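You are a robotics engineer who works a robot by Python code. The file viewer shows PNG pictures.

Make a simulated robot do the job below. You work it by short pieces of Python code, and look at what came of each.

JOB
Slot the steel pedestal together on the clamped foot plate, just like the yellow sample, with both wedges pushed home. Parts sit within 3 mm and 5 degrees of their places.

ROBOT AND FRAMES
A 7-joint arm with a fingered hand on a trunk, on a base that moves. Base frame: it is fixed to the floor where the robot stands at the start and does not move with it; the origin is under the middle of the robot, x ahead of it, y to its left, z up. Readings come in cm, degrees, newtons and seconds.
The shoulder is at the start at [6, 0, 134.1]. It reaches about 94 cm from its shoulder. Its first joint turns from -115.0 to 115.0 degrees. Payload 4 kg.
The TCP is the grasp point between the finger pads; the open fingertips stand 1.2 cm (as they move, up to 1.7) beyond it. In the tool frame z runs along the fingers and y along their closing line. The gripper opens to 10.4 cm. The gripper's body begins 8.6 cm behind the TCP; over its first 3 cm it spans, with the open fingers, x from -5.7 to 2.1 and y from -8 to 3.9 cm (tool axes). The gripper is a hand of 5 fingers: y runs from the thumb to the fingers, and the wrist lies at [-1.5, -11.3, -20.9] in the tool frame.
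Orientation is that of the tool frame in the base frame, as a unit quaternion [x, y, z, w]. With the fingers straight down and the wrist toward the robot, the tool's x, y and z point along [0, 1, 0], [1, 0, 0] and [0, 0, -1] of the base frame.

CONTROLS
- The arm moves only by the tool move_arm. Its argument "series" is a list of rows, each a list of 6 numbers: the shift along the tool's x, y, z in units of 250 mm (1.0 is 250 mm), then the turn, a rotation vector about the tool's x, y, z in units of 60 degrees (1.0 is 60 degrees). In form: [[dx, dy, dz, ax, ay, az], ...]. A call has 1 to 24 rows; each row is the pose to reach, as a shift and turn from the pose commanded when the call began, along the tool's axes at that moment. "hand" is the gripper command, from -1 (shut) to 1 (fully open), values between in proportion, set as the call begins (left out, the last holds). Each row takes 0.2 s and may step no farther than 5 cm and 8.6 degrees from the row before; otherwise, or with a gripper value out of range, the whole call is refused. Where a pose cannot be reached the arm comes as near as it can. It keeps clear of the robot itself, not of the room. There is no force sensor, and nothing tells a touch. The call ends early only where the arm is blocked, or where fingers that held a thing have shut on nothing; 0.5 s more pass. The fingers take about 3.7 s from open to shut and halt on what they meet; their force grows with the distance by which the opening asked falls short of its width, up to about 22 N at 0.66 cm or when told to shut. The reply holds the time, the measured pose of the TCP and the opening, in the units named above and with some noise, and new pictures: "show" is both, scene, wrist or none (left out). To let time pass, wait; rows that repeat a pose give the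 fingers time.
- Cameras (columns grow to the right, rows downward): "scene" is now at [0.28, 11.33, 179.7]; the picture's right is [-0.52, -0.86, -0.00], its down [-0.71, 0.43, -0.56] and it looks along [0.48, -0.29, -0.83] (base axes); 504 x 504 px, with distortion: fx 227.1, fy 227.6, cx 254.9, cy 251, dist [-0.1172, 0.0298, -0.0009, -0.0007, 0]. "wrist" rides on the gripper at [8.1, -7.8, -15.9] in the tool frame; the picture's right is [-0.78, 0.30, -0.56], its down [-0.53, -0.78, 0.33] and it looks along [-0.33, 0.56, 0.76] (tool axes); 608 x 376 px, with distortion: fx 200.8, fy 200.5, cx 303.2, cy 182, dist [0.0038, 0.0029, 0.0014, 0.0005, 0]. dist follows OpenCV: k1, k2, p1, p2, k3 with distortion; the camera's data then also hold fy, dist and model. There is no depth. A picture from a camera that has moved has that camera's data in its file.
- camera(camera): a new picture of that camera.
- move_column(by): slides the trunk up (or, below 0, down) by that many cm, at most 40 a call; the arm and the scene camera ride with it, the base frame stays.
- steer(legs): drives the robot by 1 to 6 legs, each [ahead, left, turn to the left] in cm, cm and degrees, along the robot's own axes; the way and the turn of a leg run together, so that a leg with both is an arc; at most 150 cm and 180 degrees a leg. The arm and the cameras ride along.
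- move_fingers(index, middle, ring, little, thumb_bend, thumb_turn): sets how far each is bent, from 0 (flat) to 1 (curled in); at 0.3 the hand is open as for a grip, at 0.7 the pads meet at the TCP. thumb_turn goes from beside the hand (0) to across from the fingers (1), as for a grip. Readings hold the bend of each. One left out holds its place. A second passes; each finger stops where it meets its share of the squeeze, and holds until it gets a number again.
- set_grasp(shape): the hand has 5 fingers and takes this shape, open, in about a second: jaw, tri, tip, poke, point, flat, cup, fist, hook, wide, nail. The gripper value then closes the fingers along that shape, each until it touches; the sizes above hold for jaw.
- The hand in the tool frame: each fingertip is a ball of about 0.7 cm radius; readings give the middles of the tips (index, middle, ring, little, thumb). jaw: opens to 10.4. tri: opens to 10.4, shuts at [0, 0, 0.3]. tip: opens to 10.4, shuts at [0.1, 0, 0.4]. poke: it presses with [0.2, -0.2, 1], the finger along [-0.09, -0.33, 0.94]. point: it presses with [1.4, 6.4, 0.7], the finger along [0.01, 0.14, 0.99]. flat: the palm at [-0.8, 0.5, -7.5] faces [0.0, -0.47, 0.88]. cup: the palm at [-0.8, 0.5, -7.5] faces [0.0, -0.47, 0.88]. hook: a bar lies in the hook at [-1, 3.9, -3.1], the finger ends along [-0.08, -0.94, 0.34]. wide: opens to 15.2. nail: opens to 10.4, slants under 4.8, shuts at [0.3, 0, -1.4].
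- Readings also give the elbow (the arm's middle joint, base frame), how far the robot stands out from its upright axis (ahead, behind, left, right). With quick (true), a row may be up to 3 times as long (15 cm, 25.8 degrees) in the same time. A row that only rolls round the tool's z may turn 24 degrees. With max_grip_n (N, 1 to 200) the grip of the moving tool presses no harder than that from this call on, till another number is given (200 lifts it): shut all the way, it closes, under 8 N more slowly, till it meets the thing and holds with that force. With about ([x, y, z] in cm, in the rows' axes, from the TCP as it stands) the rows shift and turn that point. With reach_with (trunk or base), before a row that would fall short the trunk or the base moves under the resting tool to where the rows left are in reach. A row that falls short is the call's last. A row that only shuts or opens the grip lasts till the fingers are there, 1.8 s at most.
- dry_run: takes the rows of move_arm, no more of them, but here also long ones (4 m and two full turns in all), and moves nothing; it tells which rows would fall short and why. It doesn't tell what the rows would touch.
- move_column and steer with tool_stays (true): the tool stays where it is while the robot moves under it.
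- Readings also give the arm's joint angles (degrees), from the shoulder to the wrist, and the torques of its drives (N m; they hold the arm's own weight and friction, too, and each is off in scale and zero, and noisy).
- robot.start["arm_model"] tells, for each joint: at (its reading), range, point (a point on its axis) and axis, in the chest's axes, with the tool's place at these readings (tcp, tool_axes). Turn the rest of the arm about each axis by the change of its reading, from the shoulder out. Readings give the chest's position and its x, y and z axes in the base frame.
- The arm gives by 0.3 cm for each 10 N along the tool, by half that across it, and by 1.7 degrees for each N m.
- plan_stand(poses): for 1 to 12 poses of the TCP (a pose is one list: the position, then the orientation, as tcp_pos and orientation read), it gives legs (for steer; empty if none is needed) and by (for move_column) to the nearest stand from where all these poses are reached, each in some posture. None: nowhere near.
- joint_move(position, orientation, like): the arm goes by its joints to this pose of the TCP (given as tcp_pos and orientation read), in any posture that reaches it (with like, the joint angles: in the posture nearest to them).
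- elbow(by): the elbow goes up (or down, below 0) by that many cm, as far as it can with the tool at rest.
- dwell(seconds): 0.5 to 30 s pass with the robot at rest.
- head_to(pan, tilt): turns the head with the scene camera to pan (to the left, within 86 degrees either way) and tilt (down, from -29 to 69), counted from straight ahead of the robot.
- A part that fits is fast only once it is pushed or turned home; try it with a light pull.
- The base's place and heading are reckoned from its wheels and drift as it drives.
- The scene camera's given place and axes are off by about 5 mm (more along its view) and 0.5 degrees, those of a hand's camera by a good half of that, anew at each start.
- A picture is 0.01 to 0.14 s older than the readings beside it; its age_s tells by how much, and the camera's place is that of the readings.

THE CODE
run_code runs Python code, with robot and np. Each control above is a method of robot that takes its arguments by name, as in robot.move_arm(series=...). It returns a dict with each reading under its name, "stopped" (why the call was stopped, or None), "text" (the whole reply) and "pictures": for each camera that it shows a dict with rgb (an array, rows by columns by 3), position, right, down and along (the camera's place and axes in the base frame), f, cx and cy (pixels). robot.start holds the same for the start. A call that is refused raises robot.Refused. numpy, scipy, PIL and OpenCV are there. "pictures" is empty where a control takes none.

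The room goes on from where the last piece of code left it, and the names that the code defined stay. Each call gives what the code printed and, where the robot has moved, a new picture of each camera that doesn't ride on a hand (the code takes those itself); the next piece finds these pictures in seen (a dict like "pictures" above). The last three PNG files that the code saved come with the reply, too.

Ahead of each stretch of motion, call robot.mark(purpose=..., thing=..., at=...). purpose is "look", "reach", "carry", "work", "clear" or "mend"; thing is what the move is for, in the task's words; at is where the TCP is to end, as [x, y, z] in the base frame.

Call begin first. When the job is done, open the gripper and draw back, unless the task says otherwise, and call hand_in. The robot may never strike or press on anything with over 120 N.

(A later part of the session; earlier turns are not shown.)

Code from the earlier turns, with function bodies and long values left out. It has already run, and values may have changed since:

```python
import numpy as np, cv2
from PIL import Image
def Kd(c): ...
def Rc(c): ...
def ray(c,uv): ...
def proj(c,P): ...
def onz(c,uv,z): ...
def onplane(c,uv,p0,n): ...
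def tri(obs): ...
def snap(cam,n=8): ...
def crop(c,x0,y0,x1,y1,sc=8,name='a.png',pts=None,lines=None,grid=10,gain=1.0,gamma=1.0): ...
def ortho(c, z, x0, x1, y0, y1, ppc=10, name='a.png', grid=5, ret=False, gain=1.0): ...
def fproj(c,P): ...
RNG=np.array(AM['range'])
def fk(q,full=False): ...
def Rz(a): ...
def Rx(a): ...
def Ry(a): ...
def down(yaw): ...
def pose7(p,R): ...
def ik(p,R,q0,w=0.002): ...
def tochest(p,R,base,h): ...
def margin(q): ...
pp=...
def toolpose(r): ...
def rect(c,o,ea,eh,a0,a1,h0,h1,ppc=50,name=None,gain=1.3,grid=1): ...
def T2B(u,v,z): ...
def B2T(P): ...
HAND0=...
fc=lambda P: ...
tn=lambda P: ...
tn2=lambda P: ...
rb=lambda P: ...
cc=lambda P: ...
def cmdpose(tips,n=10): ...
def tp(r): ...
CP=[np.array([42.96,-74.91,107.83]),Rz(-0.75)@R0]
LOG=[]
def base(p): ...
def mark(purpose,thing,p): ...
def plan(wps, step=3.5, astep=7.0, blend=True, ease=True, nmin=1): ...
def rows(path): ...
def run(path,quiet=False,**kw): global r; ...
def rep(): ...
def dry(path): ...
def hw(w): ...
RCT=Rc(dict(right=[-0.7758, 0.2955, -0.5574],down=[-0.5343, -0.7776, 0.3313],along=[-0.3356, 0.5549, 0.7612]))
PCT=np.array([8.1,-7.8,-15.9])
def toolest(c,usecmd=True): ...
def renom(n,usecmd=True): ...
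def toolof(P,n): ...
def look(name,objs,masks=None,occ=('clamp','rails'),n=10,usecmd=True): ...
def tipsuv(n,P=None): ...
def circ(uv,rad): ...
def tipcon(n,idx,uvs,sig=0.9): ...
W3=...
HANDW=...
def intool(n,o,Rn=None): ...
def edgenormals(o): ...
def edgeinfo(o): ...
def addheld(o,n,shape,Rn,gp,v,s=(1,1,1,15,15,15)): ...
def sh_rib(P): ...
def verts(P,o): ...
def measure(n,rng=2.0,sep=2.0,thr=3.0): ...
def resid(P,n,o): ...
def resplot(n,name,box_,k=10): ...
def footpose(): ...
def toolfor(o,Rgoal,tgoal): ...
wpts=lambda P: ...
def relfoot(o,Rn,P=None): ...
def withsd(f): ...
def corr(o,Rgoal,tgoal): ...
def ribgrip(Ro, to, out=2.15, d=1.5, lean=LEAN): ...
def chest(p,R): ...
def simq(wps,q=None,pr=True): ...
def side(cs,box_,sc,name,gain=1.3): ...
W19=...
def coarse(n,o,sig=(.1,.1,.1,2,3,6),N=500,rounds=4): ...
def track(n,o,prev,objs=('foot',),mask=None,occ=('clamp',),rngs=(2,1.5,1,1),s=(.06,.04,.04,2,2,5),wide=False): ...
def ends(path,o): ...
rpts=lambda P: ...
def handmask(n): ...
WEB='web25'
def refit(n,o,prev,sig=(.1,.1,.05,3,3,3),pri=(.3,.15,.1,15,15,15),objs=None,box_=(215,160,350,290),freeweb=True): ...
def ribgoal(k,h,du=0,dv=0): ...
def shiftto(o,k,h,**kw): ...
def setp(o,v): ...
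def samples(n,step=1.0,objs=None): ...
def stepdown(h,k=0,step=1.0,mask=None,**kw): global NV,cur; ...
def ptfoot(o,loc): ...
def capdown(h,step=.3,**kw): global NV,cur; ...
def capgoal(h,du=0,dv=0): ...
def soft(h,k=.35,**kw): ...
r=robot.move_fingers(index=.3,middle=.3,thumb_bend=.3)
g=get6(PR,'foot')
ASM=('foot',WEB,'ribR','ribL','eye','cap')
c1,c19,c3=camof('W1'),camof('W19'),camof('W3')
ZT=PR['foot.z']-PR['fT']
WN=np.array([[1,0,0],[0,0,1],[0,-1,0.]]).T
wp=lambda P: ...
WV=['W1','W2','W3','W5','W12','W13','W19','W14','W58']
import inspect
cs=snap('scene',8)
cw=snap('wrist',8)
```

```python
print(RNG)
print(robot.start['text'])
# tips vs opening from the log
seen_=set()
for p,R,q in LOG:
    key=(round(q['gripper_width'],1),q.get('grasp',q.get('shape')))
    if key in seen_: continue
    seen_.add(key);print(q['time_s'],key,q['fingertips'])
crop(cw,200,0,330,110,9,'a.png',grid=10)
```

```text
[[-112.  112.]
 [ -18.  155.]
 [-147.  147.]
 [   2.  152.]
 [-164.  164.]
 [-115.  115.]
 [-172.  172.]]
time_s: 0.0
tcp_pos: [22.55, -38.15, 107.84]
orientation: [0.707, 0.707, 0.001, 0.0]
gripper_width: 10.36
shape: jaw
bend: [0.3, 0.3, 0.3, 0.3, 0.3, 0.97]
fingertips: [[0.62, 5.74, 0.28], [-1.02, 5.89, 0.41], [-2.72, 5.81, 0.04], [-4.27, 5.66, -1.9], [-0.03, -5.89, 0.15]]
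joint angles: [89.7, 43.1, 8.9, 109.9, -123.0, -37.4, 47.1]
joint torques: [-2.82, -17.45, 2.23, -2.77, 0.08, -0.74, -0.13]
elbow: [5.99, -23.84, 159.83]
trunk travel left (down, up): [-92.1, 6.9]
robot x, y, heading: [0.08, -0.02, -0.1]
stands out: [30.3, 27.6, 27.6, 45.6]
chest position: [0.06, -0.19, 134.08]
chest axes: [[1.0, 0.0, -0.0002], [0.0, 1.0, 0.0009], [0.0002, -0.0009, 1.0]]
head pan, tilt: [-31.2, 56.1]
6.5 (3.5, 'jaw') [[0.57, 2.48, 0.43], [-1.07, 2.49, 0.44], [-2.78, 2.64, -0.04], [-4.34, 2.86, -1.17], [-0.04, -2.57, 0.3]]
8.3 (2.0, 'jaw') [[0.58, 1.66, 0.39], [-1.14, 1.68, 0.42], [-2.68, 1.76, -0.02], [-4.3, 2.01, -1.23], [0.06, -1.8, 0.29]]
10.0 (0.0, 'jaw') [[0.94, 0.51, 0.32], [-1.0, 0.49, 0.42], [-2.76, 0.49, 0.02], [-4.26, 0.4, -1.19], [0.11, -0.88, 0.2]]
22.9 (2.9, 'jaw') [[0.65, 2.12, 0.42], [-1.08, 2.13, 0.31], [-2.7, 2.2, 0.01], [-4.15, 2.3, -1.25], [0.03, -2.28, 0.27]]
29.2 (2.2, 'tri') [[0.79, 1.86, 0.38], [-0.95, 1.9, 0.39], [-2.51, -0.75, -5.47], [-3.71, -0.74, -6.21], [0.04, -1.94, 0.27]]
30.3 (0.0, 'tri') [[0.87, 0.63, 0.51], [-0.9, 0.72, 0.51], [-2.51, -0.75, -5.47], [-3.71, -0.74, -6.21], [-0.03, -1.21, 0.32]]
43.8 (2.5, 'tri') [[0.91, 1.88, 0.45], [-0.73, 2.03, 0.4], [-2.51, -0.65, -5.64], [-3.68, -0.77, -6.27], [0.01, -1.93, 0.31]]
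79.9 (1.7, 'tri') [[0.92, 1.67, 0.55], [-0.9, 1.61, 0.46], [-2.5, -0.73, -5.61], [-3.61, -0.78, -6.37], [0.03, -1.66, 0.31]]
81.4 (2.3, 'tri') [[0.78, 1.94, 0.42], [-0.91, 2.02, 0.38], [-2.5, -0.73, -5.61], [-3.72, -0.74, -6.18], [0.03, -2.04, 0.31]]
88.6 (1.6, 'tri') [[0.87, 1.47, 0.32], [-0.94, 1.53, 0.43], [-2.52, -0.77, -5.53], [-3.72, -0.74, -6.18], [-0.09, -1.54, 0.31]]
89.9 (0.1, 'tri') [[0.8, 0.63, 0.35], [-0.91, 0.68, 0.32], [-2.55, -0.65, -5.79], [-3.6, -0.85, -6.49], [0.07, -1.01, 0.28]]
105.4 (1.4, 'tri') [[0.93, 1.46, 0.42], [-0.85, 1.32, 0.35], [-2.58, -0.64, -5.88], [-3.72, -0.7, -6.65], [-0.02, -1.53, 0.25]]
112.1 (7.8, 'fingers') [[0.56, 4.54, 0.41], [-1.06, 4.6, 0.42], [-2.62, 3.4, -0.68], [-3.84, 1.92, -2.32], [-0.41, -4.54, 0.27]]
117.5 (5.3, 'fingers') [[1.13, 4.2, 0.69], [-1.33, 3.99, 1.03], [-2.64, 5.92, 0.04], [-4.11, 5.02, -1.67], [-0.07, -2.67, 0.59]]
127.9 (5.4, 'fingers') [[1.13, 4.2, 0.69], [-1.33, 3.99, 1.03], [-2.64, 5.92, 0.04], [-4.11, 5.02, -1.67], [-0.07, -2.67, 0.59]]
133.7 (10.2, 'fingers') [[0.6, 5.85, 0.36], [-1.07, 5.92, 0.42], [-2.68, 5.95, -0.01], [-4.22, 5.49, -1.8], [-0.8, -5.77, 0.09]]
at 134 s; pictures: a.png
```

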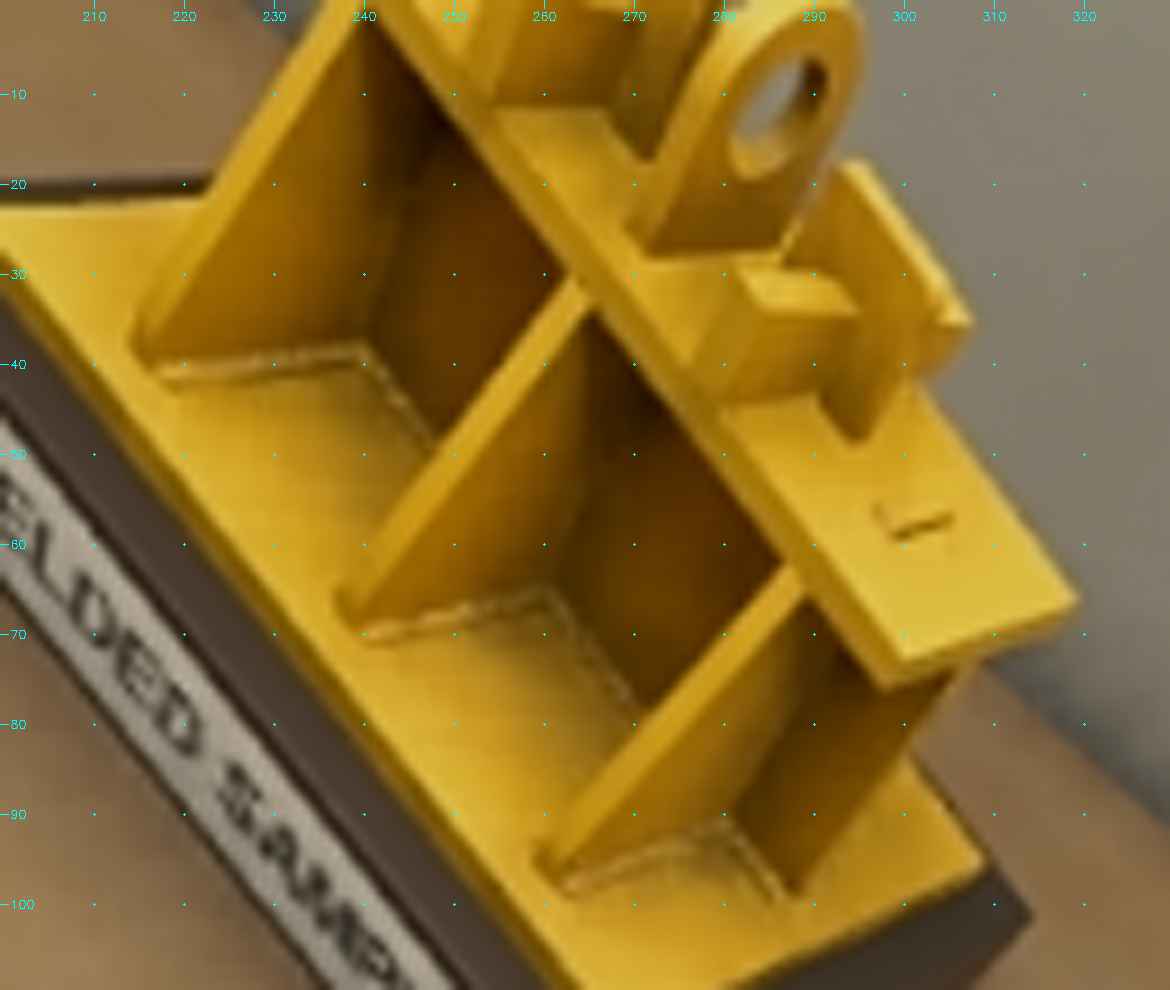

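```python
def uv(y): return np.array([np.cos(np.radians(y)),np.sin(np.radians(y)),0])
g1=np.array([75.67,-45.37,86.4])+2.1*uv(-54.6);g2=np.array([86.83,-40.93,86.4])+2.1*uv(-30.3)
F=np.array([56.60,-30.32,85.65])
for nm,g,y in(('wg1',g1,35.4),('wg2',g2,59.7)):
  for sv in(3,-3):
    for lean in(0,15,30):
        Rr=Ry(-lean)@down(-90)
        wps=[(g+[0,0,14],down(y)),(g,down(y)),(g+[0,0,16],down(y)),(F+[-3,sv-8,16],down(-30)),(F+[-7,sv,10],down(-90)),(F+[-3.5,sv,9.3],down(-90)),(F+[-7,sv,9.3],Rr),(F+[-2,sv,9.3],Rr)]
        print(nm,sv,lean,'toolz',Rr[:,2]);dry(wps)
        if lean in(0,30) : simq(wps)
```

```text
wg1 3 0 toolz [ 0.  0. -1.]
every row is in reach
[ 76.89 -47.08 100.4 ] [  25.   58.    3.   95. -101.  -30.   48.] 0.02
[ 76.89 -47.08  86.4 ] [ 28.  80.   7.  82. -91. -26.  32.] 0.00
[ 76.89 -47.08 102.4 ] [  24.   55.    1.   96. -103.  -31.   51.] 0.00
[ 53.6  -35.32 101.65] [-25.  51.  -5. 146.  34. -47.  22.] 0.01
[ 49.6  -27.32  95.65] [-29.  62.  15. 121. 116. -47.  13.] 0.00
[ 53.1  -27.32  94.95] [-26.  63.  14. 116. 117. -49.   7.] 0.00
[ 49.6  -27.32  94.95] [-30.  63.  15. 121. 116. -47.  14.] 0.00
[ 54.6  -27.32  94.95] [-25.  63.  14. 114. 117. -50.   5.] 0.00
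wg1 3 15 toolz [ 0.26  0.   -0.97]
every row is in reach
wg1 3 30 toolz [ 0.5   0.   -0.87]
would fall short: row 7 (row 7: the arm would meet the robot's body; short by 0.5 cm and 5.0 degrees; another posture of the arm reaches the last pose; with reach_with the robot looks for a place from which the rows are in reach)
[ 76.89 -47.08 100.4 ] [  25.   58.    3.   95. -101.  -30.   48.] 0.02
[ 76.89 -47.08  86.4 ] [ 28.  80.   7.  82. -91. -26.  32.] 0.00
[ 76.89 -47.08 102.4 ] [  24.   55.    1.   96. -103.  -31.   51.] 0.00
[ 53.6  -35.32 101.65] [-25.  51.  -5. 146.  34. -47.  22.] 0.01
[ 49.6  -27.32  95.65] [-29.  62.  15. 121. 116. -47.  13.] 0.00
[ 53.1  -27.32  94.95] [-26.  63.  14. 116. 117. -49.   7.] 0.00
[ 49.6  -27.32  94.95] [-53.  71.   8. 126.  96. -49.  68.] 0.01
[ 54.6  -27.32  94.95] [-48.  69.   4. 122.  95. -48.  60.] 0.00
wg1 -3 0 toolz [ 0.  0. -1.]
every row is in reach
[ 76.89 -47.08 100.4 ] [  25.   58.    3.   95. -101.  -30.   48.] 0.02
[ 76.89 -47.08  86.4 ] [ 28.  80.   7.  82. -91. -26.  32.] 0.00
[ 76.89 -47.08 102.4 ] [  24.   55.    1.   96. -103.  -31.   51.] 0.00
[ 53.6  -41.32 101.65] [ -9.  53.  -9. 147.  17. -52.  21.] 0.01
[ 49.6  -33.32  95.65] [-20.  62.  14. 127. 103. -45.  19.] 0.00
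[ 53.1  -33.32  94.95] [-17.  63.  13. 122. 104. -47.  12.] 0.01
[ 49.6  -33.32  94.95] [-20.  64.  13. 126. 102. -45.  20.] 0.01
[ 54.6  -33.32  94.95] [-16.  63.  13. 120. 105. -48.   8.] 0.00
wg1 -3 15 toolz [ 0.26  0.   -0.97]
every row is in reach
wg1 -3 30 toolz [ 0.5   0.   -0.87]
would fall short: row 7 (row 7: the arm would meet the robot's body; short by 1.0 cm and 8.0 degrees; another posture of the arm reaches the last pose; with reach_with the robot looks for a place from which the rows are in reach)
[ 76.89 -47.08 100.4 ] [  25.   58.    3.   95. -101.  -30.   48.] 0.02
[ 76.89 -47.08  86.4 ] [ 28.  80.   7.  82. -91. -26.  32.] 0.00
[ 76.89 -47.08 102.4 ] [  24.   55.    1.   96. -103.  -31.   51.] 0.00
[ 53.6  -41.32 101.65] [ -9.  53.  -9. 147.  17. -52.  21.] 0.01
[ 49.6  -33.32  95.65] [-20.  62.  14. 127. 103. -45.  19.] 0.00
[ 53.1  -33.32  94.95] [-17.  63.  13. 122. 104. -47.  12.] 0.01
[ 49.6  -33.32  94.95] [-36.  76.  12. 132.  77. -60.  77.] 0.01
[ 54.6  -33.32  94.95] [-32.  72.   8. 128.  77. -56.  68.] 0.00
wg2 3 0 toolz [ 0.  0. -1.]
every row is in reach
[ 88.64 -41.99 100.4 ] [ 43.  92.  68.  59. -45.  48. -64.] 0.01
[ 88.64 -41.99  86.4 ] [ 37. 108.  69.  42. -45.  46. -77.] 0.01
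[ 88.64 -41.99 102.4 ] [ 43.  90.  69.  60. -45.  49. -63.] 0.00
[ 53.6  -35.32 101.65] [  3.  54.  19. 146.  41. -61.  -0.] 0.01
[ 49.6  -27.32  95.65] [ -7.  72.  37. 121.  99. -69.  21.] 0.00
[ 53.1  -27.32  94.95] [ -5.  72.  36. 116.  99. -70.  15.] 0.00
[ 49.6  -27.32  94.95] [ -7.  73.  37. 121.  98. -69.  22.] 0.00
[ 54.6  -27.32  94.95] [ -4.  72.  36. 114.  99. -70.  12.] 0.00
wg2 3 15 toolz [ 0.26  0.   -0.97]
every row is in reach
wg2 3 30 toolz [ 0.5   0.   -0.87]
would fall short: row 7 (row 7: the arm would meet the robot's body; short by 0.6 cm and 5.0 degrees; another posture of the arm reaches the last pose; with reach_with the robot looks for a place from which the rows are in reach)
[ 88.64 -41.99 100.4 ] [ 43.  92.  68.  59. -45.  48. -64.] 0.01
[ 88.64 -41.99  86.4 ] [ 37. 108.  69.  42. -45.  46. -77.] 0.01
[ 88.64 -41.99 102.4 ] [ 43.  90.  69.  60. -45.  49. -63.] 0.00
[ 53.6  -35.32 101.65] [  3.  54.  19. 146.  41. -61.  -0.] 0.01
[ 49.6  -27.32  95.65] [ -7.  72.  37. 121.  99. -69.  21.] 0.00
[ 53.1  -27.32  94.95] [ -5.  72.  36. 116.  99. -70.  15.] 0.00
[ 49.6  -27.32  94.95] [-24.  81.  31. 126.  81. -79.  67.] 0.01
[ 54.6  -27.32  94.95] [-19.  77.  29. 122.  79. -77.  58.] 0.00
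wg2 -3 0 toolz [ 0.  0. -1.]
every row is in reach
[ 88.64 -41.99 100.4 ] [ 43.  92.  68.  59. -45.  48. -64.] 0.01
[ 88.64 -41.99  86.4 ] [ 37. 108.  69.  42. -45.  46. -77.] 0.01
[ 88.64 -41.99 102.4 ] [ 43.  90.  69.  60. -45.  49. -63.] 0.00
[ 53.6  -41.32 101.65] [ 19.  54.  15. 147.  25. -60.  -5.] 0.01
[ 49.6  -33.32  95.65] [  6.  74.  37. 127.  88. -72.  21.] 0.00
[ 53.1  -33.32  94.95] [  8.  74.  37. 122.  88. -72.  15.] 0.00
[ 49.6  -33.32  94.95] [  6.  75.  37. 126.  87. -72.  22.] 0.00
[ 54.6  -33.32  94.95] [  8.  74.  37. 120.  89. -72.  12.] 0.00
wg2 -3 15 toolz [ 0.26  0.   -0.97]
every row is in reach
wg2 -3 30 toolz [ 0.5   0.   -0.87]
would fall short: row 7 (row 7: the arm would meet the robot's body; short by 0.9 cm and 8.0 degrees; another posture of the arm reaches the last pose; with reach_with the robot looks for a place from which the rows are in reach)
[ 88.64 -41.99 100.4 ] [ 43.  92.  68.  59. -45.  48. -64.] 0.01
[ 88.64 -41.99  86.4 ] [ 37. 108.  69.  42. -45.  46. -77.] 0.01
[ 88.64 -41.99 102.4 ] [ 43.  90.  69.  60. -45.  49. -63.] 0.00
[ 53.6  -41.32 101.65] [ 19.  54.  15. 147.  25. -60.  -5.] 0.01
[ 49.6  -33.32  95.65] [  6.  74.  37. 127.  88. -72.  21.] 0.00
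[ 53.1  -33.32  94.95] [  8.  74.  37. 122.  88. -72.  15.] 0.00
[ 49.6  -33.32  94.95] [ -8.  87.  30. 132.  66. -89.  68.] 0.01
[ 54.6  -33.32  94.95] [ -4.  82.  30. 128.  65. -84.  58.] 0.00
at 134 s; pictures: scene
```

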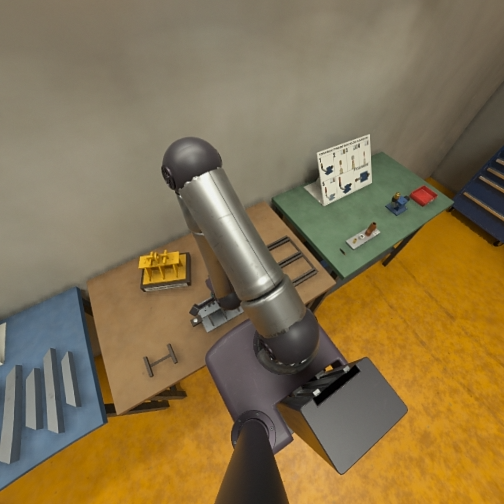

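```python
X=np.array([(-2.88,-8.5,7.8),(2.88,-8.5,7.8),(-1.87,-.3,7.8),(1.87,-.3,7.8),(-.3,-4.38,7.8),(-.3,-4.38,10.83),(-.3,-1.62,10.83),(-.3,-6.3,0),(-.3,-.3,0),(-.3,5.7,0),(-2.88,-8.5,7.0),(-.3,1.62,7.8)],float)
U=np.array([(300.5,73),(319.5,66.3),(271.7,28.5),(286.5,27.3),(294.3,49.2),(305,35.8),(293.3,17.8),(279.6,91.5),(259.7,65.7),(239.6,38.8),(298.3,76.3),(271,17.5)],float)
K_=np.array([[200.8,0,303.2],[0,200.5,182],[0,0,1]]);D_=np.array([0.0038,0.0029,0.0014,0.0005,0])
ok,rvec,tvec=cv2.solvePnP(X,U,K_,D_,flags=cv2.SOLVEPNP_SQPNP);rvec,tvec=cv2.solvePnPRefineLM(X,U,K_,D_,rvec,tvec)
pj=lambda X:cv2.projectPoints(np.array(X,float),rvec,tvec,K_,D_)[0][:,0]
print(np.round(pj(X)-U,1).tolist(),tvec.T)
L=[]
for u0 in(-2.9,):
    for v0 in(-3,3):
        for s in(-.4,.4):
            L.append(pj([(u0,v0+s,7.8),(u0+7,v0+s,7.8),(u0+7,v0+s,8.83),(u0,v0+s,9.8),(u0,v0+s,7.8)]))
crop(cw,245,0,325,60,14,'a.png',grid=10,lines=L);crop(cw,245,0,325,60,14,'b.png',grid=10)
print(sh_wedge(PR));print({k:round(v,3) for k,v in PR.items() if '.' not in k})
print(list(VIEW)[-12:],[ (n,VIEW[n]['objs']) for n in VIEW if 'wg1' in VIEW[n]['objs'] or 'wg2' in VIEW[n]['objs']]);pp('wg1','wg2');print(PCT,RCT)
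```

```text
[[0.5, 0.4], [-0.6, 0.8], [0.7, 0.4], [0.1, 0.4], [-0.1, 0.4], [-0.6, -2.5], [-0.1, -0.1], [0.0, -0.6], [0.2, -0.4], [-0.2, -0.2], [-0.0, 0.7], [0.0, 0.6]] [[ -8.41 -23.04  39.02]]
([array([[-3.48,  0.  ],
       [ 3.48,  0.  ],
       [ 3.48,  1.99],
       [-3.48,  1.03]])], np.float64(-0.4194500243426709), np.float64(0.4194500243426709))
{'P': np.float64(5.994), 'fL': np.float64(9.481), 'fW': np.float64(6.471), 'rtc': np.float64(3.797), 'sw': np.float64(0.364), 'rsl': np.float64(1.06), 'wsl': np.float64(1.262), 'fT': np.float64(0.788), 'T': np.float64(0.571), 'H': np.float64(7.003), 'wsb': np.float64(0.341), 'wst': np.float64(0.504), 'wfl': np.float64(0.272), 'wsd': np.float64(3.442), 'tw': np.float64(1.379), 'th': np.float64(3.826), 'tc': np.float64(0.158), 'tch': np.float64(0.177), 'wtb': np.float64(1.206), 'td': np.float64(0.716), 'tbc': np.float64(0.143), 'wL': np.float64(8.476), 'h0': np.float64(0.609), 'h1': np.float64(2.541), 'hw': np.float64(0.475), 'rsb': np.float64(0.361), 'rsd': np.float64(3.629), 'rfl': np.float64(0.998), 'rst': np.float64(0.498), 'rtb': np.float64(0.999), 'rB': np.float64(5.604), 'rV': np.float64(1.096), 'rA': np.float64(2.79), 'ttw': np.float64(1.034), 'ttw2': np.float64(0.795), 'tth': np.float64(0.988), 'er': np.float64(1.872), 'ec': np.float64(3.308), 'ehc': np.float64(3.233), 'ehr': np.float64(1.032), 'cL': np.float64(8.464), 'cW': np.float64(2.876), 'csw': np.float64(0.375), 'cel': np.float64(1.978), 'ctl': np.float64(1.476), 'crl': np.float64(1.062), 'cT': np.float64(0.752), 'gL': np.float64(6.955), 'g0': np.float64(1.031), 'g1': np.float64(1.992), 'gT': np.float64(0.839), 'kP': np.float64(10.961), 'kg': np.float64(0.4), 'kw': np.float64(0.802), 'kL': np.float64(15.097), 'kH': 1.6, 'qa': 8.75, 'qb': 13.3, 'qw': 1.4, 'qh':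 0.6, 'kb': 1.1, 'kbh': 0.6, 'bev': np.float64(-0.001), 'bevf': np.float64(-0.034), 'bias': np.float64(-0.275), 'ttc': np.float64(0.345), 'ti': 0.0, 'bi': 0.0, 'ri': 0.0, 'rim': np.float64(0.017), 'bevw': np.float64(0.059)}
['W47', 'W48', 'W49', 'W50', 'W51', 'W52', 'W53', 'W54', 'W55', 'W56', 'W57', 'W58'] [('W1', ['foot', 'web0', 'ribN0', 'ribF0', 'eye0', 'wg1', 'wg2']), ('W2', ['foot', 'web0', 'ribN0', 'ribF0', 'eye0', 'wg1', 'wg2']), ('W3', ['foot', 'web0', 'ribN0', 'ribF0', 'eye0', 'wg1', 'wg2']), ('W5', ['foot', 'ribN0', 'ribF0', 'eye0', 'web5', 'wg1', 'wg2']), ('W12', ['foot', 'ribN0', 'ribF0', 'web', 'wg1', 'wg2']), ('W13', ['foot', 'ribF0', 'web', 'rib13', 'wg1', 'wg2']), ('W14', ['foot', 'web', 'rib14', 'cap0', 'wg1', 'wg2']), ('W19', ['ribF0', 'wg1', 'wg2']), ('W58', ['foot', 'web25', 'ribR', 'ribL', 'eye', 'cap', 'wg2'])]
wg1 [75.669, -45.368, 84.873, 0.0, -0.002, -54.618] sd [0.013, 0.01, 0.014, 0.02, 0.02, 0.131]
wg2 [86.829, -40.925, 84.88, 0.001, 0.001, -30.272] sd [0.027, 0.012, 0.015, 0.02, 0.02, 0.165]

[  8.1  -7.8 -15.9] [[-0.78  0.3  -0.56]
 [-0.53 -0.78  0.33]
 [-0.34  0.55  0.76]]
at 134 s; pictures: a.png, b.png
```

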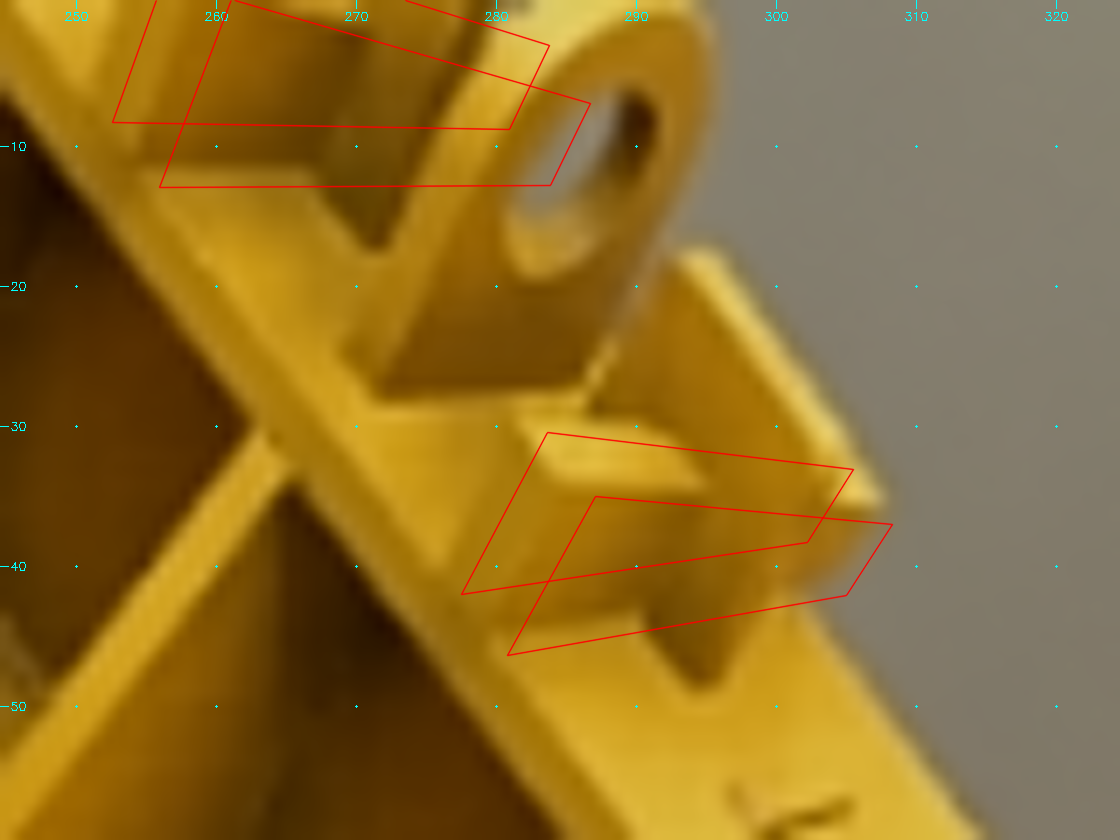

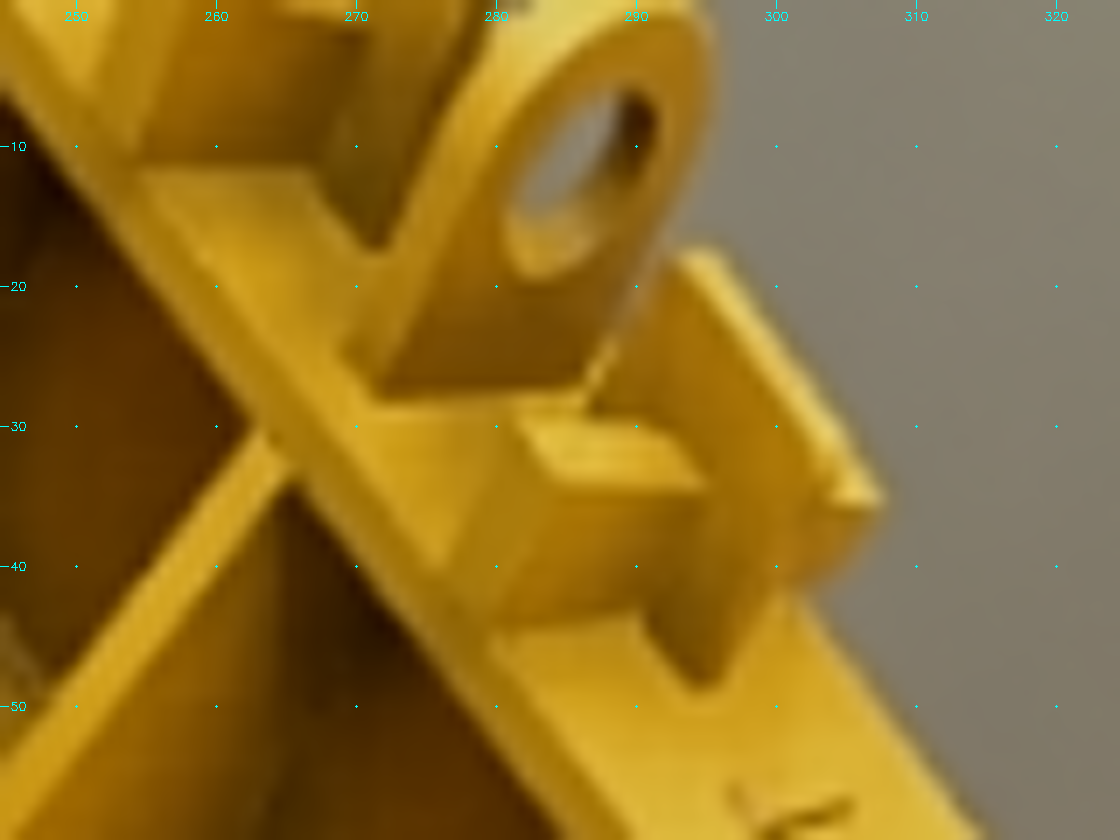

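```python
g1=np.array([75.67,-45.37,86.25])+2.05*uv(-54.6);R1=down(35.4)
path=plan([((62,-35,102),down(10)),(g1+[-1,1,9],R1),(g1+[0,0,2.6],R1)],step=2.4);print(len(path))
if dry(path):
    mark('reach','first wedge',g1);run(path,hand=hw(2.2),max_grip_n=12);print(r['shape'],r['bend'],r['fingertips'])
    c=look('W60',['wg1','wg2'],[HANDW]);crop(c,0,0,608,376,2,'a.png',grid=0);show('W60','b.png',objs=['wg1'])
```

```text
16
every row is in reach
t 137.9 cmd [ 76.86 -47.04  88.85] [ 0.   0.  35.4] | read-cmd [-0.02 -0.01  0.11] [ 0.1  -0.06 -0.07] | w 2.24 
   q [35.8, 77.1, 16.6, 85.7, -101.6, -18.8, 34.5] tq [-3.62, -22.17, 3.43, -1.51, -0.02, -0.76, -0.07] trunk [-92.1, 6.9]
["joints allow a turn about the tool's z of: [0.0, -290.0]"]
tri [0.61, 0.62, 0.95, 0.96, 0.61, 1.0] [[1.01, 1.82, 0.41], [-0.93, 1.83, 0.45], [-2.46, -0.76, -5.63], [-3.65, -0.8, -6.18], [-0.02, -1.87, 0.27]]
W60 cam in cmd tool [  8.24  -7.96 -15.92] [-0.19  0.04 -0.02]
at 138 s; pictures: scene, a.png, b.png
```

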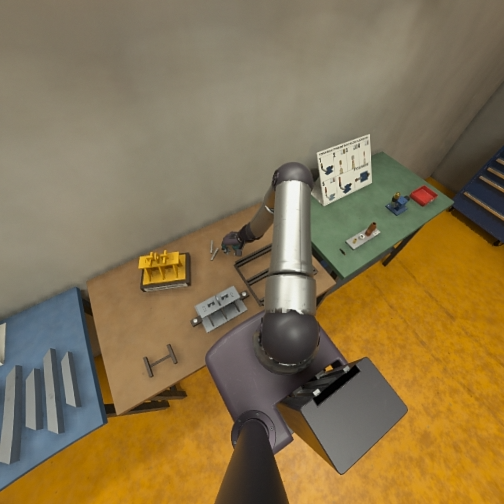

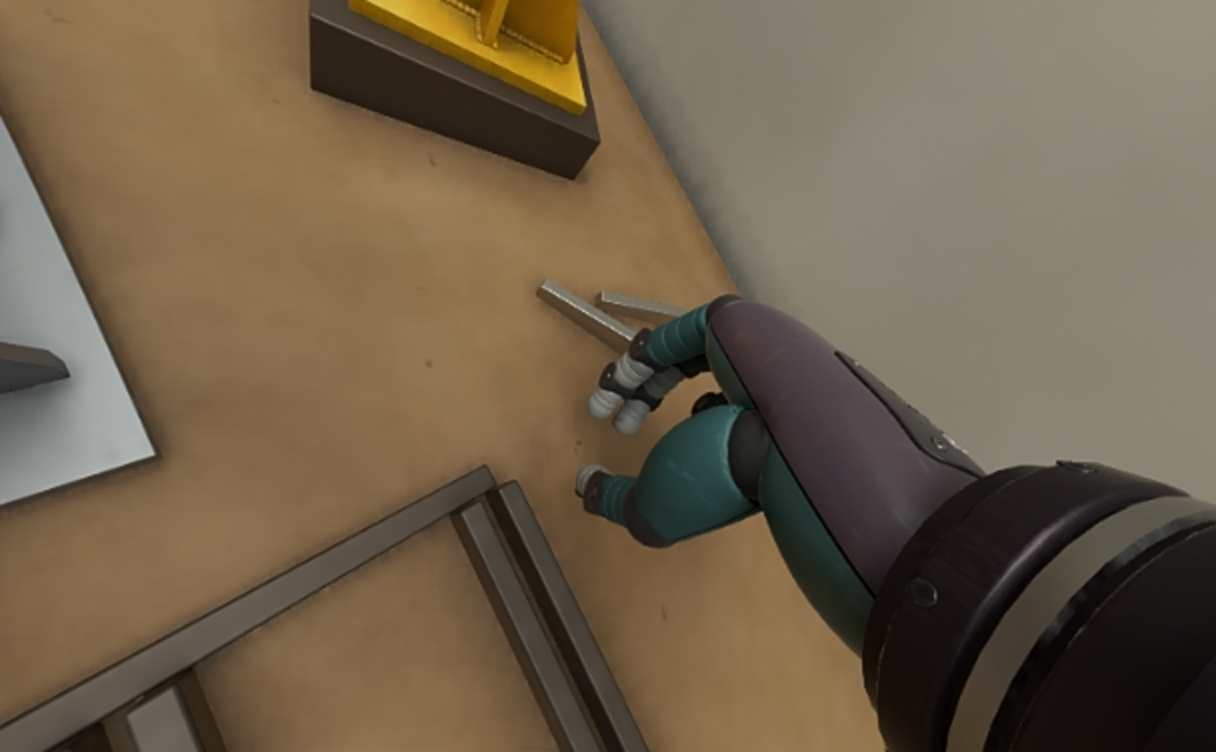

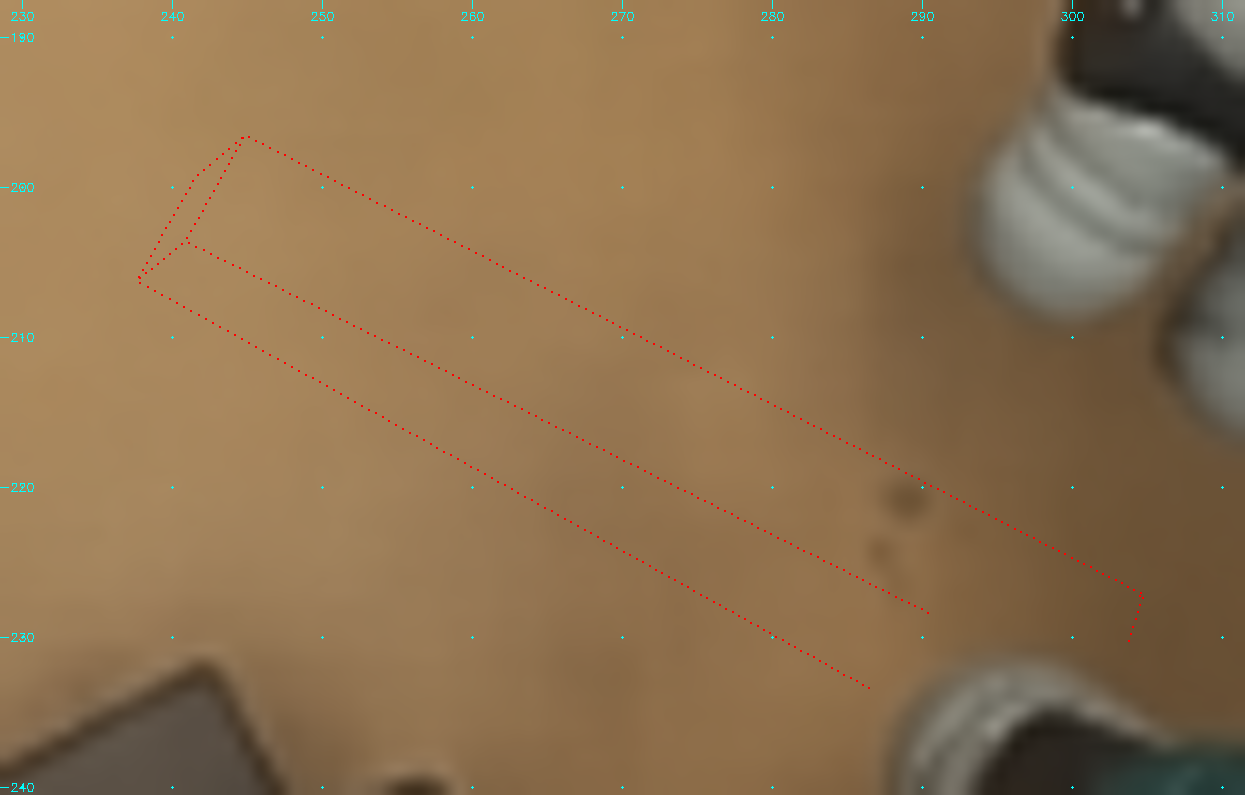

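```python
c60=camof('W60');print(onz(c60,np.array([[269,147.],[305,171],[297,151],[325,162]]),84.86))
crop(VIEW['W60']['c'],255,125,355,195,12,'a.png',grid=10)
ims=[]
for n in VIEW:
    if not n.startswith('W'): continue
    cc=camof(n);q=fproj(cc,np.array([[75.67,-45.37,85.5],[81.5,-42.5,85.5],[86.83,-40.93,85.5]]))
    m=q.mean(0).astype(int);x0=int(np.clip(m[0]-45,0,608-90));y0=int(np.clip(m[1]-35,0,376-70))
    crop(VIEW[n]['c'],x0,y0,x0+90,y0+70,2,'t.png',pts=q[:1],grid=0);im=np.array(Image.open('t.png'))
    cv2.putText(im,n+' t%.0f'%VIEW[n]['c'].get('r',{'time_s':0})['time_s'],(2,12),0,.45,(0,255,255),1);ims.append(im)
while len(ims)%8: ims.append(ims[0]*0)
Image.fromarray(np.vstack([np.hstack(ims[i:i+8]) for i in range(0,len(ims),8)])).save('b.png')
import os;os.remove('t.png')
```

```text
[[ 80.18 -37.61  84.86]
 [ 83.64 -42.14  84.86]
 [ 84.06 -39.18  84.86]
 [ 88.02 -42.05  84.86]]
at 138 s; pictures: a.png, b.png
```

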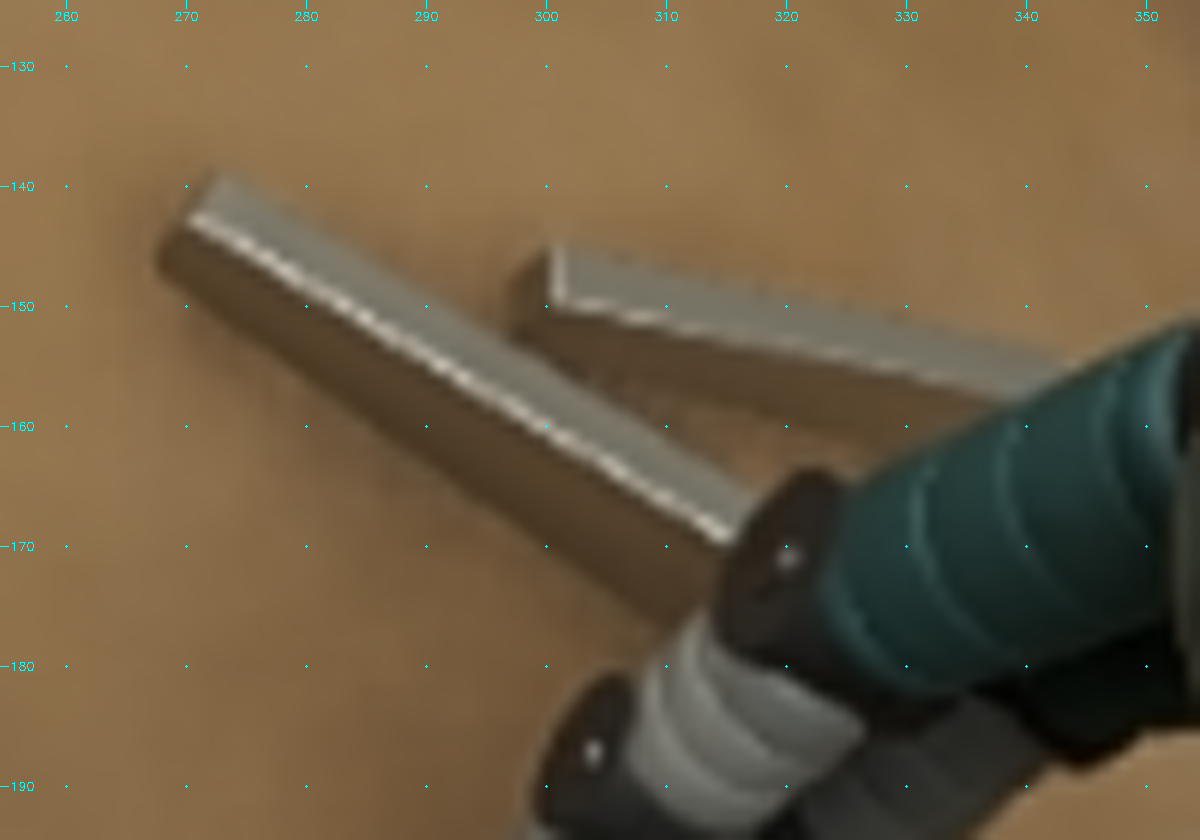

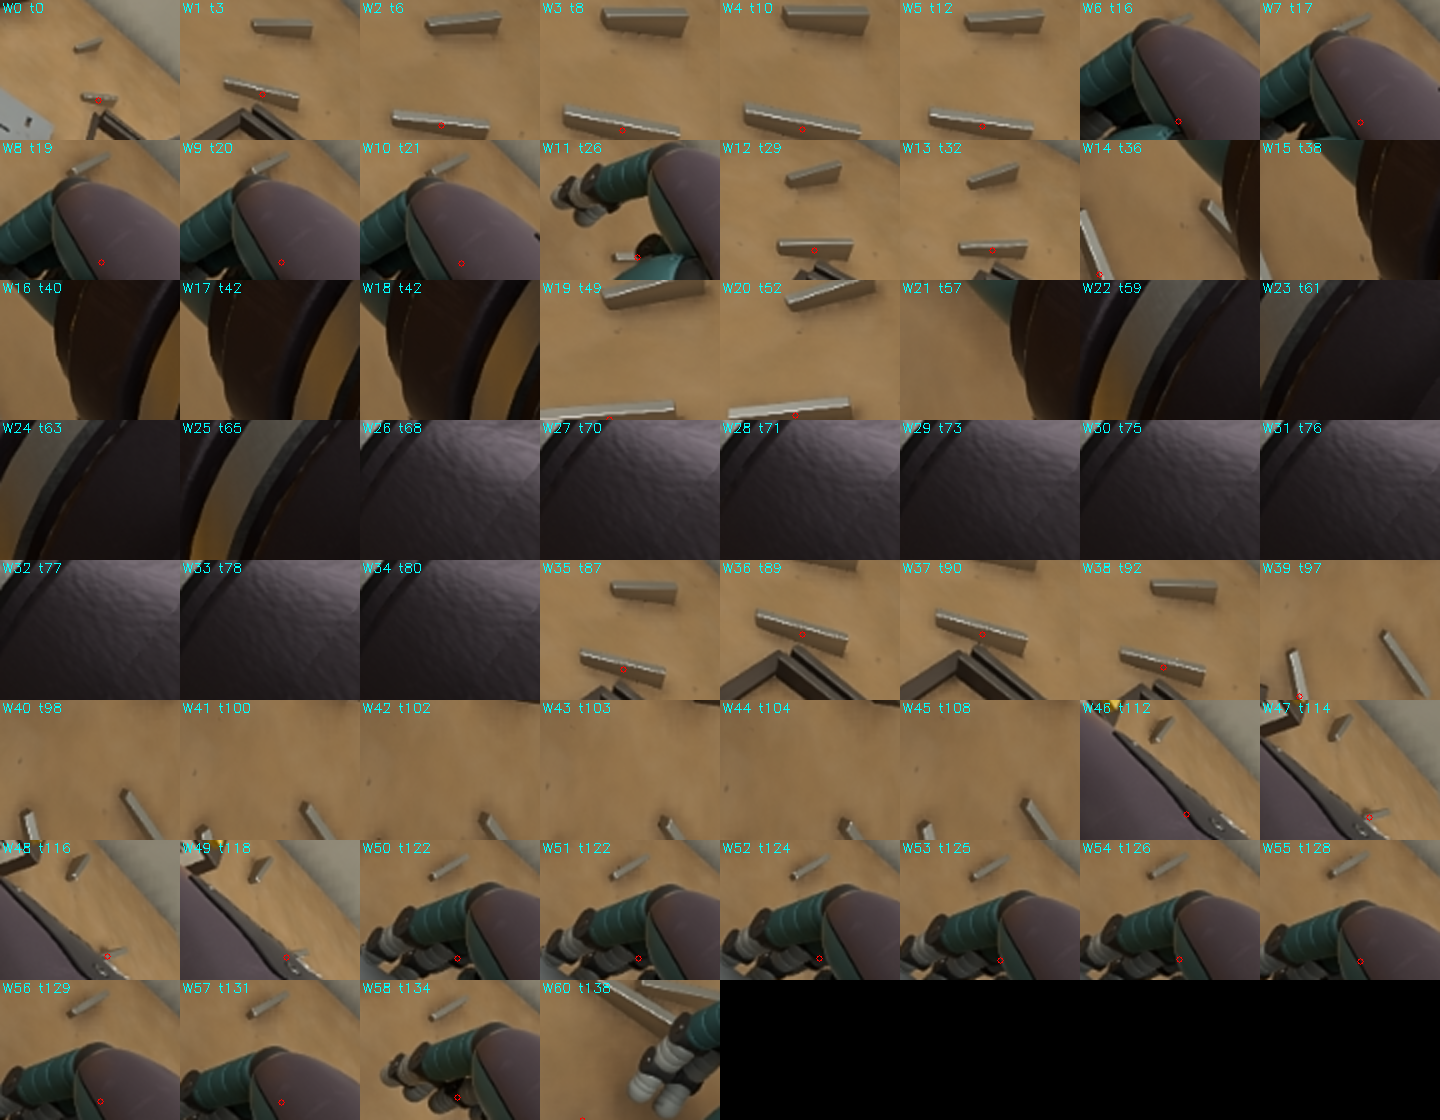

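```python
print(OBJ['wg1'].keys(),PRI['wg1.x'],PRI['wg1.z'],PRI['wg1.rx'])
VIEW['W60']['objs']=['wg2']
addobj('wg1b',sh_wedge,WN,[82.45,-40.15,84.873,0,0,-54],(1,1,.02,.02,.02,10));OBJ['wg1b']['bev']='bevw'
c=look('W60',['wg1b','wg2','foot'],[HANDW]);coarse('W60','wg1b',(.15,.15,0,0,0,2))
fit(['W60'],['W60','wg1b']);pp('W60','wg1b','wg2');show('W60','a.png',box_=(255,125,355,195))
cs=snap('scene',8);crop(cs,180,220,280,340,8,'b.png',grid=0)
g2=np.array([86.83,-40.93,86.25])+2.05*uv(-30.3);R2=down(59.7)
wps=[(g2+[-5,-2,5],down(50)),(g2+[0,0,4],R2),(g2,R2),(g2+[0,0,10],R2)]
dry(wps);simq(wps)
```

```text
dict_keys(['shape', 'pose', 'bev']) (75.76513639744596, 1.0) (84.8616285396187, 0.1) (0.0, 0.02)
W60 cam in cmd tool [  8.24  -7.96 -15.92] [-0.19  0.04 -0.02]
coarse [ 82.23 -40.17  84.87   0.     0.   -54.33] 10.72258882901784
W60 {'wg1b': (141, 0.08), 'wg2': (86, 0.1), 'foot': (540, 0.08)}
W60 [0.012, -0.083, -0.026, 0.114, 0.095, -0.03] sd [0.03, 0.031, 0.033, 0.086, 0.071, 0.032]
wg1b [82.154, -40.23, 84.871, 0.001, -0.0, -55.023] sd [0.034, 0.03, 0.02, 0.02, 0.02, 0.223]
wg2 [86.829, -40.925, 84.88, 0.001, 0.001, -30.272] sd [0.027, 0.012, 0.015, 0.02, 0.02, 0.165]

every row is in reach
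[ 83.6  -43.96  91.25] [  20.   78.    4.   69. -118.  -36.   57.] 0.01
[ 88.6  -41.96  90.25] [  14.   87.   -1.   49. -126.  -48.   66.] 0.01
[ 88.6  -41.96  86.25] [  14.   93.   -1.   43. -126.  -48.   66.] 0.00
[ 88.6  -41.96  96.25] [  14.   78.   -2.   56. -126.  -49.   68.] 0.00
at 138 s; pictures: scene, a.png, b.png
```

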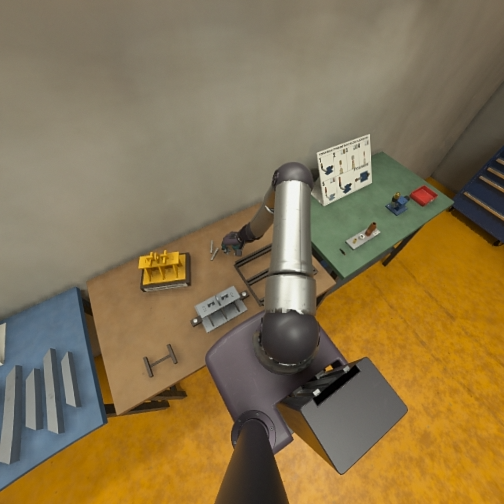

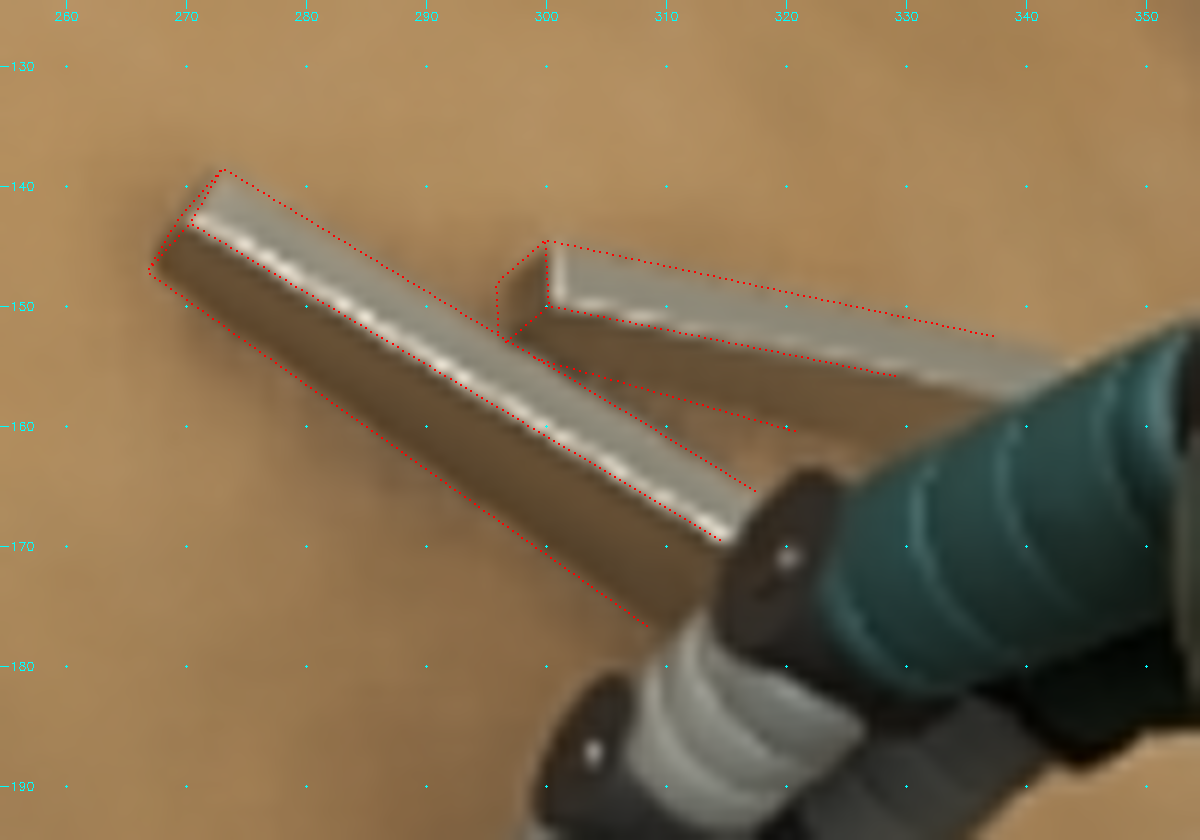

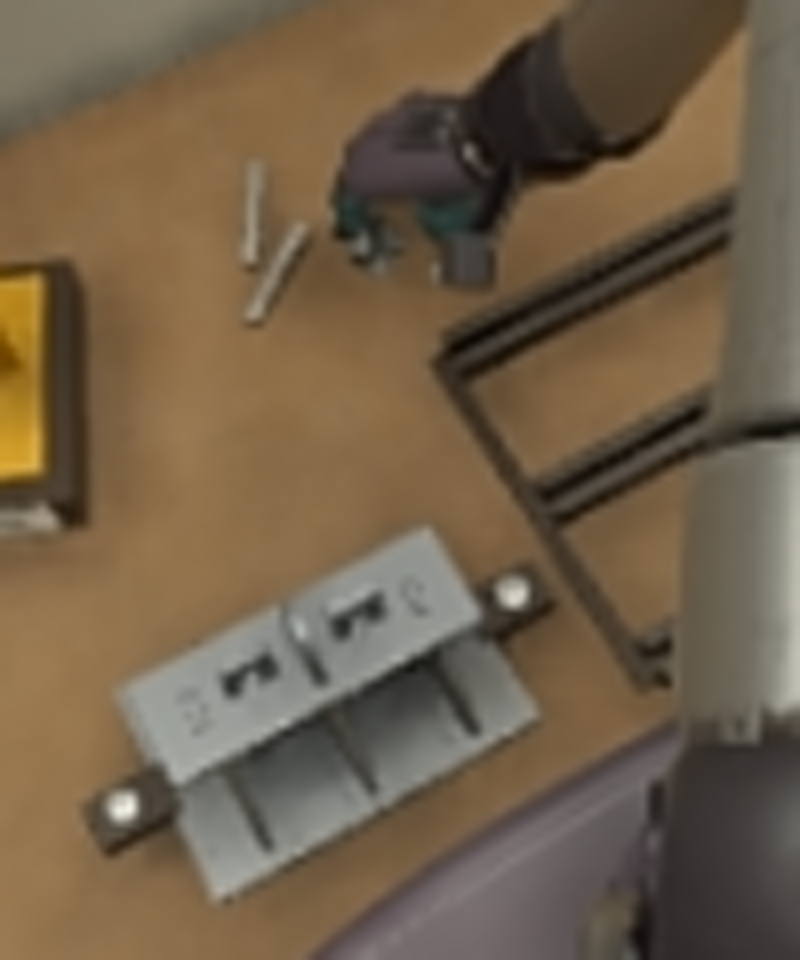

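```python
c60=camof('W60');print(onz(c60,np.array([[582,5],[660,158],[736,292]])/2,84.86))
R2=down(59.7)
for q in ([-5.8,4.5,-3],[-5.8,-5,-10],[2.4,4.5,-4],[-1.5,-11.3,-20.9],PCT): print(g2+R2@np.array(q))
```

```text
[[101.46  -9.78  84.86]
 [100.4  -27.66  84.86]
 [100.67 -42.46  84.86]]
[ 95.88 -41.01  89.25]
[ 91.09 -49.21  96.25]
[ 88.8  -36.87  90.25]
[ 84.19 -52.48 107.15]
[ 77.67 -44.61 102.15]
at 138 s; pictures: none, as the robot has not moved
```

```python
path=plan([(np.r_[(CP[0][:2]+g2[:2])/2,90.6],down(48)),(g2+[0,0,2.6],R2)],step=2.6);print(len(path))
if dry(path):
    mark('reach','first wedge',g2);run(path);print(r['fingertips'])
    c=look('W61',['wg1b','wg2','foot'],[HANDW]);crop(c,0,0,608,376,2,'a.png',grid=0);show('W61','b.png',box_=(205,180,335,265))
```

```text
7
every row is in reach
t 139.9 cmd [ 88.6  -41.96  88.85] [ 0.   0.  59.7] | read-cmd [-0.14 -0.13  0.04] [0.   0.   0.26] | w 2.24 
   q [14.3, 88.3, -1.3, 47.8, -125.7, -47.5, 65.7] tq [-2.79, -25.36, 1.96, -5.78, 0.42, -0.33, -0.08] trunk [-92.1, 6.9]
["joints allow a turn about the tool's z of: [40.0, -30.0]"]
[[1.01, 1.82, 0.41], [-0.93, 1.83, 0.45], [-2.46, -0.76, -5.63], [-3.65, -0.8, -6.18], [-0.02, -1.87, 0.27]]
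W61 cam in cmd tool [  8.17  -7.95 -15.91] [-0.23  0.12  0.26]
at 140 s; pictures: scene, a.png, b.png
```

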